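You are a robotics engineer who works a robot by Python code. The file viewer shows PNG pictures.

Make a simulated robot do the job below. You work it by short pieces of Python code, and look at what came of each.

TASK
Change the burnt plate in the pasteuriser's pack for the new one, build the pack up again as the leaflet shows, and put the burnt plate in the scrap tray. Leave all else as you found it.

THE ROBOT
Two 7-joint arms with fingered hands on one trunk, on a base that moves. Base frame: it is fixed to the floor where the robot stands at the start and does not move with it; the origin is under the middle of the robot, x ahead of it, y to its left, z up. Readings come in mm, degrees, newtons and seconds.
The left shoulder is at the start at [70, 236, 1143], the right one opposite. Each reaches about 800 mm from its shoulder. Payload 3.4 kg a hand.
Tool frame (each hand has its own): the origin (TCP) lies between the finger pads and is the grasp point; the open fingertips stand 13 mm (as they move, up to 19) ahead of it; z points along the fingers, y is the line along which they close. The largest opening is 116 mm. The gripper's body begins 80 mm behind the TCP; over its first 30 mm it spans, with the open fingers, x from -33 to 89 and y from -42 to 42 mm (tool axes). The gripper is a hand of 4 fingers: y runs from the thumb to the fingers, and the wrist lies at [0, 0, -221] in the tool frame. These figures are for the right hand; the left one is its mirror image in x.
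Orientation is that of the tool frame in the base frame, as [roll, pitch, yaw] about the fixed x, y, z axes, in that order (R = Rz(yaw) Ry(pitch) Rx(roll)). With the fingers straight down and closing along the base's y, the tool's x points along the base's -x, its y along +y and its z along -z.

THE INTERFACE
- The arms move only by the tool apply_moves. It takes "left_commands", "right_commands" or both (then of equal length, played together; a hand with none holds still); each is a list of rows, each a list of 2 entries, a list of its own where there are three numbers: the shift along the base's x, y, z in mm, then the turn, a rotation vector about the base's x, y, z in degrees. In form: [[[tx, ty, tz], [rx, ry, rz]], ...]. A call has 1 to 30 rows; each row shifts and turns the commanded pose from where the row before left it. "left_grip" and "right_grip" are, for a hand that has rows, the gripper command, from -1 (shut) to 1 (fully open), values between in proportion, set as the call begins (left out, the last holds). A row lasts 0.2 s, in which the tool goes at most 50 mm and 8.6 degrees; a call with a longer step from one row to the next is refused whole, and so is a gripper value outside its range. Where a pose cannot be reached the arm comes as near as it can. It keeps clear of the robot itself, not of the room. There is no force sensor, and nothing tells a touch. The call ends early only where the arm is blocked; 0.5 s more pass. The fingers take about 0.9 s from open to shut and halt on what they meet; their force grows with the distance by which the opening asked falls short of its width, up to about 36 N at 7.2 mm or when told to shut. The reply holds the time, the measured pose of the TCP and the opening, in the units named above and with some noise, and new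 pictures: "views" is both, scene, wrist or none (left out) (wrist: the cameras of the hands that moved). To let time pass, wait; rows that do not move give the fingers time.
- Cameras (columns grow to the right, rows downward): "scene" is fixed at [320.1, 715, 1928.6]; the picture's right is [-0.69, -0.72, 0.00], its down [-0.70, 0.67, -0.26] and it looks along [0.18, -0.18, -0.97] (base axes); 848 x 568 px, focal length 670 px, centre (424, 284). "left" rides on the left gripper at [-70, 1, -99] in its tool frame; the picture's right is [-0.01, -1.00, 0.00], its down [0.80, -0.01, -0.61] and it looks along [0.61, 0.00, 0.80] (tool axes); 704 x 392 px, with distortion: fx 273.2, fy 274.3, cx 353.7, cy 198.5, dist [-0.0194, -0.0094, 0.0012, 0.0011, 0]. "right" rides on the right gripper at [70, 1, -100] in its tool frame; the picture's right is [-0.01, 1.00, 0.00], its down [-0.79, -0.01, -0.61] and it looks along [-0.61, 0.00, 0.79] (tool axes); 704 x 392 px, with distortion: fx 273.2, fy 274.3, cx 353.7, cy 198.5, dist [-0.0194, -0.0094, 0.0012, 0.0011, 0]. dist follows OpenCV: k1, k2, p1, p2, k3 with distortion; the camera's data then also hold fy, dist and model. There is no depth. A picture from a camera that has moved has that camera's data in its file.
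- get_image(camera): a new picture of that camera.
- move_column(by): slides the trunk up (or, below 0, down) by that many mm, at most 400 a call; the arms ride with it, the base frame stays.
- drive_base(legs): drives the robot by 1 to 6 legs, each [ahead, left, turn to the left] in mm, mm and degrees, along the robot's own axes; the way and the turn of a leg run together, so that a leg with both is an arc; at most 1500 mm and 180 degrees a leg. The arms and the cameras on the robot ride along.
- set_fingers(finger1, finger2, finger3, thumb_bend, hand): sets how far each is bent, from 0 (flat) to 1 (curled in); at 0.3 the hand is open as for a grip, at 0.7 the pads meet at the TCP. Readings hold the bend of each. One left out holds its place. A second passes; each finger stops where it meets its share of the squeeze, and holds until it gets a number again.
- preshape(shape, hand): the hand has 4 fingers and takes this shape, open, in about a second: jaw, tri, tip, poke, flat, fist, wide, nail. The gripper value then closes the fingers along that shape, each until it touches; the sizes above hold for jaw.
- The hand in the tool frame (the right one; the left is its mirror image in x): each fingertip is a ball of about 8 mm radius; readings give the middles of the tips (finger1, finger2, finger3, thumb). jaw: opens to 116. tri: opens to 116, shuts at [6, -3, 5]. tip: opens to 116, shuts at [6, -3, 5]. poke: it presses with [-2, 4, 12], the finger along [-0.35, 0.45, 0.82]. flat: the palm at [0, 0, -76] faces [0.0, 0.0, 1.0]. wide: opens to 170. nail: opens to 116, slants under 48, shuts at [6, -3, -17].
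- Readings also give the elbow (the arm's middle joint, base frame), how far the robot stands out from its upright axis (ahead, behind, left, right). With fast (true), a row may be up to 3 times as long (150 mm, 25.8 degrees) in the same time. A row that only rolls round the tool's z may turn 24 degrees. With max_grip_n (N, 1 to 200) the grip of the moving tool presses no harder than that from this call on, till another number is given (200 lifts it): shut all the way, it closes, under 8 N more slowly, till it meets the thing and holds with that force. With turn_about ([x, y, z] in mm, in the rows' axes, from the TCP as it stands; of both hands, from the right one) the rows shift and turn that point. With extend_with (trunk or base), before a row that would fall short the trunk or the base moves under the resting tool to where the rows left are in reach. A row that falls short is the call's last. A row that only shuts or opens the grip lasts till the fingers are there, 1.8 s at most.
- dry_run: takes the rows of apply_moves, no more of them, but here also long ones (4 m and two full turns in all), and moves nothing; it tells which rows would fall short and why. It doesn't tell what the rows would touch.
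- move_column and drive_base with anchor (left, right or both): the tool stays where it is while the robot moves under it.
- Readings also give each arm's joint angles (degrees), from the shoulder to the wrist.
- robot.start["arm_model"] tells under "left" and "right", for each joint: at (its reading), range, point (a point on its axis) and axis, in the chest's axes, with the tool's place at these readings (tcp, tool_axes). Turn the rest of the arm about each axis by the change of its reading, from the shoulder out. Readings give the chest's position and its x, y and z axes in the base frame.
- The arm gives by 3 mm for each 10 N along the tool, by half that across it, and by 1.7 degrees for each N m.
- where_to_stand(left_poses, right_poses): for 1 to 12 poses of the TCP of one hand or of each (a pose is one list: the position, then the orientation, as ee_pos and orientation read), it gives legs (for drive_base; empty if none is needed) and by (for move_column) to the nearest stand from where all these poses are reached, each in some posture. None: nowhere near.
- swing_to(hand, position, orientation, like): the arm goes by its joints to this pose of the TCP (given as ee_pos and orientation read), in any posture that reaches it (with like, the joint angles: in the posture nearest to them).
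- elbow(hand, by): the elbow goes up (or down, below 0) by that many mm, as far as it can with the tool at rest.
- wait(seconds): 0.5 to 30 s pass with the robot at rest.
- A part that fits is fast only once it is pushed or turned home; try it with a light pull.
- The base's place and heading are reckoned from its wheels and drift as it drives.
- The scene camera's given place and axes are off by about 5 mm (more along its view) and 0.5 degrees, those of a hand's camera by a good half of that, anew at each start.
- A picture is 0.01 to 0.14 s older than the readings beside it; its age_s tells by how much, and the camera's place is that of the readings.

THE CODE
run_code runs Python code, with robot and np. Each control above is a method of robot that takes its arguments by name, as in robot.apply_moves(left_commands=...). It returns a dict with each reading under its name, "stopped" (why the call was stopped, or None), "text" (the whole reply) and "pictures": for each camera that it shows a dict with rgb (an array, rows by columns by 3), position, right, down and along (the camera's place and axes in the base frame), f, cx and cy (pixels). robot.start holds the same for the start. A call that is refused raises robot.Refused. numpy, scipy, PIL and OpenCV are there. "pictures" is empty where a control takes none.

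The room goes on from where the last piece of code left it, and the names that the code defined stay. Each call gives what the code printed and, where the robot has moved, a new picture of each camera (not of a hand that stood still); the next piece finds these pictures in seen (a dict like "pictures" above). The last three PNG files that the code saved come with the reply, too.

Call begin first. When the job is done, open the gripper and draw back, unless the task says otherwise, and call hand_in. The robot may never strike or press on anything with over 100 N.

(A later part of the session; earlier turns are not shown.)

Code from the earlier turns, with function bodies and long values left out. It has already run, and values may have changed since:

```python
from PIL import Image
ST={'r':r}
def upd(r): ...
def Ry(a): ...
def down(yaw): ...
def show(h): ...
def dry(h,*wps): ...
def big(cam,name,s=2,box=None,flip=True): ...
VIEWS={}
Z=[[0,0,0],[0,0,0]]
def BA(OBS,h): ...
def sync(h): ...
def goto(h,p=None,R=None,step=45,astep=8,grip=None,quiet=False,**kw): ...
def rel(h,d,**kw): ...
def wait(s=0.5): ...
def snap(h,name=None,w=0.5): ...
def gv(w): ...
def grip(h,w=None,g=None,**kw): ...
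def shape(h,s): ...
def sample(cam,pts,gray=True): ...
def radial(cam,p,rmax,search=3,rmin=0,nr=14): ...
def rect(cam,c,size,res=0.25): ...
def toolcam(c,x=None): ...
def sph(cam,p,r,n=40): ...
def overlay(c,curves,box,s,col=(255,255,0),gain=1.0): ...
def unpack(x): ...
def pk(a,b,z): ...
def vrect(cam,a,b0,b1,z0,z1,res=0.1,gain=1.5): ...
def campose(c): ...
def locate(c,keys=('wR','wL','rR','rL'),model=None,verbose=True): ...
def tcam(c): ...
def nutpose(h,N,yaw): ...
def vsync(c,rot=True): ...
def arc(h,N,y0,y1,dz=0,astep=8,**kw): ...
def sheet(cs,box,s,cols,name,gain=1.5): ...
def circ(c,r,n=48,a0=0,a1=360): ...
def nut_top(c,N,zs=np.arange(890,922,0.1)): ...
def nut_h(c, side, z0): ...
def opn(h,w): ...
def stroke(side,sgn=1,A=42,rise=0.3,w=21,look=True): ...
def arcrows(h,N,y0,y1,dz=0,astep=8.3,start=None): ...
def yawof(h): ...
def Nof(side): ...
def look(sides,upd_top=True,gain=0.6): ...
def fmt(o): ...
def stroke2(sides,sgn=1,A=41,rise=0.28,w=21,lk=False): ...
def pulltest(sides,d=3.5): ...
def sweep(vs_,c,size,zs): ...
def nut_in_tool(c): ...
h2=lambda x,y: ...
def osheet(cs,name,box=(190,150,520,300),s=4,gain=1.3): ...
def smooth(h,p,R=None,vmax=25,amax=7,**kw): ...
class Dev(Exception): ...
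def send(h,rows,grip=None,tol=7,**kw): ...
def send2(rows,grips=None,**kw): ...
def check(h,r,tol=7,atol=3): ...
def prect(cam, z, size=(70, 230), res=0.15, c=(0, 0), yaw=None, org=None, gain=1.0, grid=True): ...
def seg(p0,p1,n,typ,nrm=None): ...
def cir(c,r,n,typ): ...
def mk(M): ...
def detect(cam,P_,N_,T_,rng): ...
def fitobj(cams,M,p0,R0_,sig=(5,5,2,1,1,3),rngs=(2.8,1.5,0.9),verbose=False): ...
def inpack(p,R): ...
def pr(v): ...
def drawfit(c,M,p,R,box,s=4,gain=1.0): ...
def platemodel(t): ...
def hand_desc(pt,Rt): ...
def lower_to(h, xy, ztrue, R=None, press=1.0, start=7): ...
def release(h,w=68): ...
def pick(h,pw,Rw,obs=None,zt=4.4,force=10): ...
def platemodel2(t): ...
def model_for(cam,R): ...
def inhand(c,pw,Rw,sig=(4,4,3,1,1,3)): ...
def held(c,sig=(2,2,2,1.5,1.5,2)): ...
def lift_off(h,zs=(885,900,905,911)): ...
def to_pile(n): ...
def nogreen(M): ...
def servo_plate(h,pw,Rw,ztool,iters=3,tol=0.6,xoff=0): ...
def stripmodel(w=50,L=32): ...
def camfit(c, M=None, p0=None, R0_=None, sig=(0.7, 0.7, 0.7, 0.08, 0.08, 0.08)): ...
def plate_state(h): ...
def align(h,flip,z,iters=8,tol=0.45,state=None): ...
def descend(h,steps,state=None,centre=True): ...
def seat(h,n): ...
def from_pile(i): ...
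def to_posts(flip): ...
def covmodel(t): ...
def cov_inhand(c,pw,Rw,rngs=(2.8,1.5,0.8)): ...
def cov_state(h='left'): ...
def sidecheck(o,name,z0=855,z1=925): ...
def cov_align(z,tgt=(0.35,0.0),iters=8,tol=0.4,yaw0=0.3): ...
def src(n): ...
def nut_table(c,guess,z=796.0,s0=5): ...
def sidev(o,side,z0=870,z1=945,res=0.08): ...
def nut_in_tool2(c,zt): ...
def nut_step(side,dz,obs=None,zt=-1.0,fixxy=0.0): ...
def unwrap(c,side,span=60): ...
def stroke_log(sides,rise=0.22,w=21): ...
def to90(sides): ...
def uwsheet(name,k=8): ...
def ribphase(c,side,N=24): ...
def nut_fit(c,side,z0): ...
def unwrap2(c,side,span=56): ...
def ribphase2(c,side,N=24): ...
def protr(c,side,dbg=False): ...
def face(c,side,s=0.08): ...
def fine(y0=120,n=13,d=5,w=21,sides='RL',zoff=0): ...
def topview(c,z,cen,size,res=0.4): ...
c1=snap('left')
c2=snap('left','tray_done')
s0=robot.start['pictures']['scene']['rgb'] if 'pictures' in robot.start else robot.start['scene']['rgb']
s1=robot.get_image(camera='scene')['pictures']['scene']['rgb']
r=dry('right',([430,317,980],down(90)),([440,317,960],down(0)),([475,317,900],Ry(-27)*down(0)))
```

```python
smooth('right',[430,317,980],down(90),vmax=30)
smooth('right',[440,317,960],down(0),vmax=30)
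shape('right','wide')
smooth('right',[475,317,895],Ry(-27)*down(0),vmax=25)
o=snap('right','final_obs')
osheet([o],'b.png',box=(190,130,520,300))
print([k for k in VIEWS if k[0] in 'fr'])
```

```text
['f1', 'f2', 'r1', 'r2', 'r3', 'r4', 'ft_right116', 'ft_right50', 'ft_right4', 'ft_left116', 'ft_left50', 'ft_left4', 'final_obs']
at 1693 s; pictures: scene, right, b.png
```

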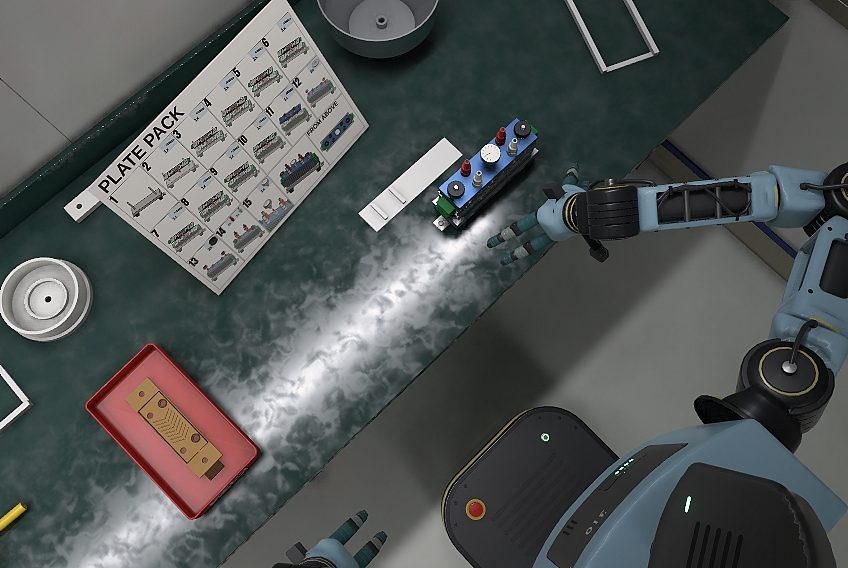

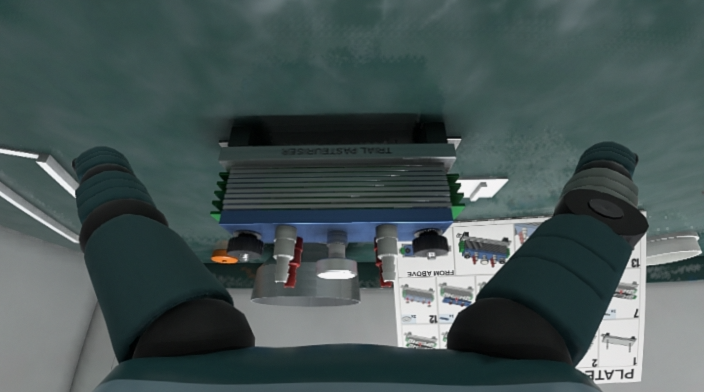

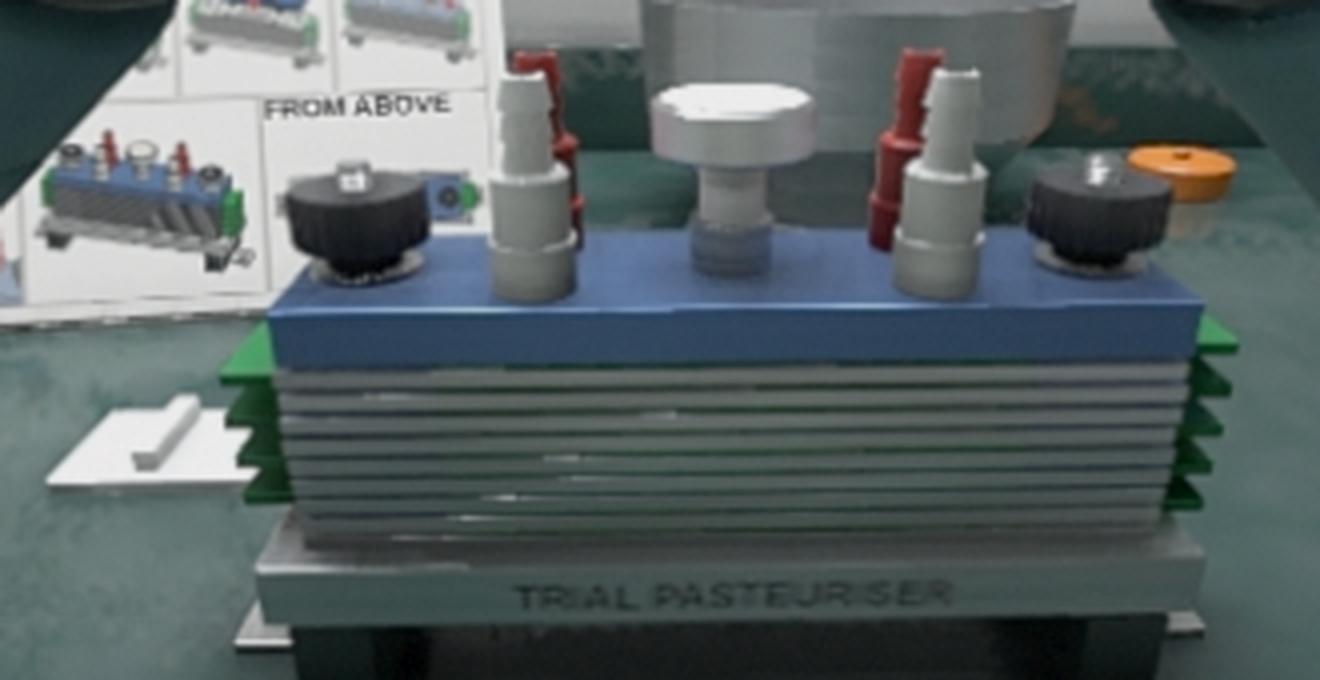

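```python
smooth('right',[440,317,960],down(0),vmax=25)
shape('right','jaw');send('right',[Z],1.0)
r=dry('right',([330,300,1010],down(0)))
smooth('right',[330,300,1010],down(0),vmax=30)
wait(2);show('left');show('right')
s1=robot.get_image(camera='scene')['pictures']['scene']['rgb']
d=np.abs(s1.astype(float)-s0.astype(float)).mean(-1)
Image.fromarray(np.clip(d*4,0,255).astype(np.uint8)).save('diff.png')
```

```text
every row is in reach
right fingertips at the last pose, as now bent (base frame): [[311.0, 367.0, 1004.0], [349.0, 367.0, 1004.0], [349.0, 235.0, 1004.0], [311.0, 235.0, 1004.0]]
left pos [300.7, 899.9, 1000.9] ori [179.8, 0.0, 0.2] w 115.9 J [75.0, 94.6, -54.7, 141.4, 106.9, -101.3, -41.4] t 1700.3 stopped None
right pos [329.9, 300.6, 1009.0] ori [-179.9, -0.1, 179.9] w 115.0 J [84.2, 86.4, -63.0, 136.4, 105.5, -104.8, -37.3] t 1700.3 stopped None
at 1700 s; pictures: scene, right, diff.png
```

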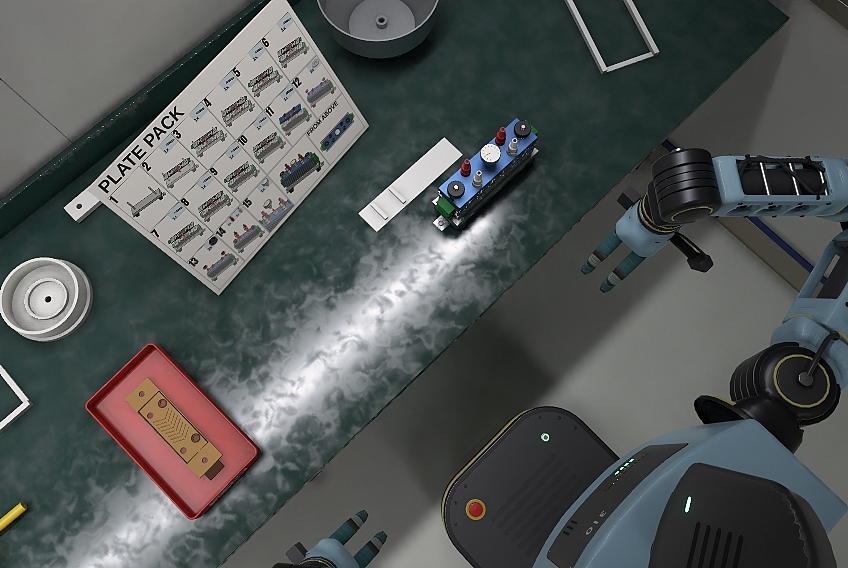

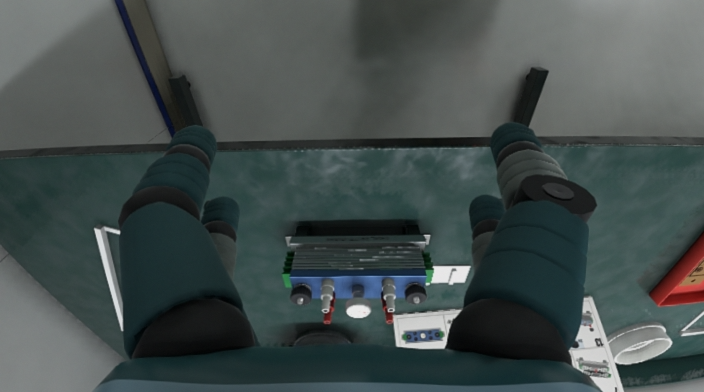

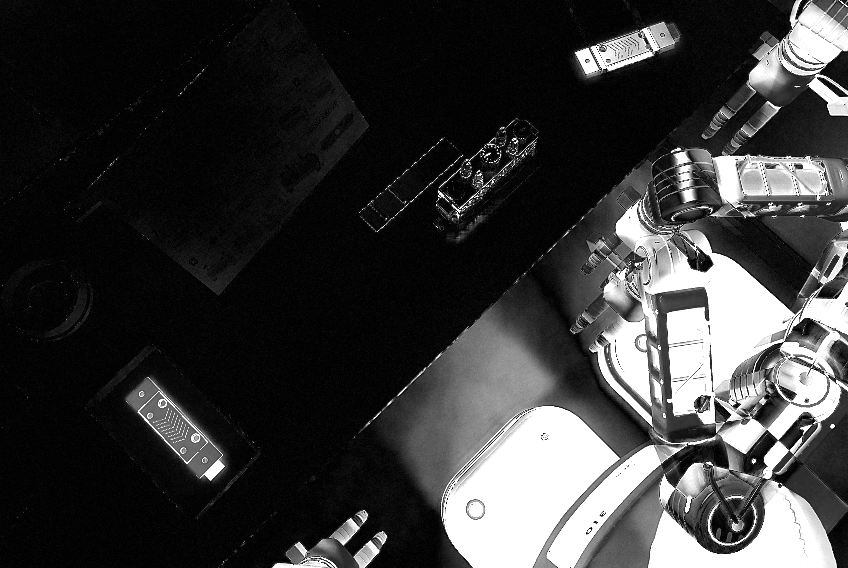

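Request:
hand_in()

```text
Handed in.
```

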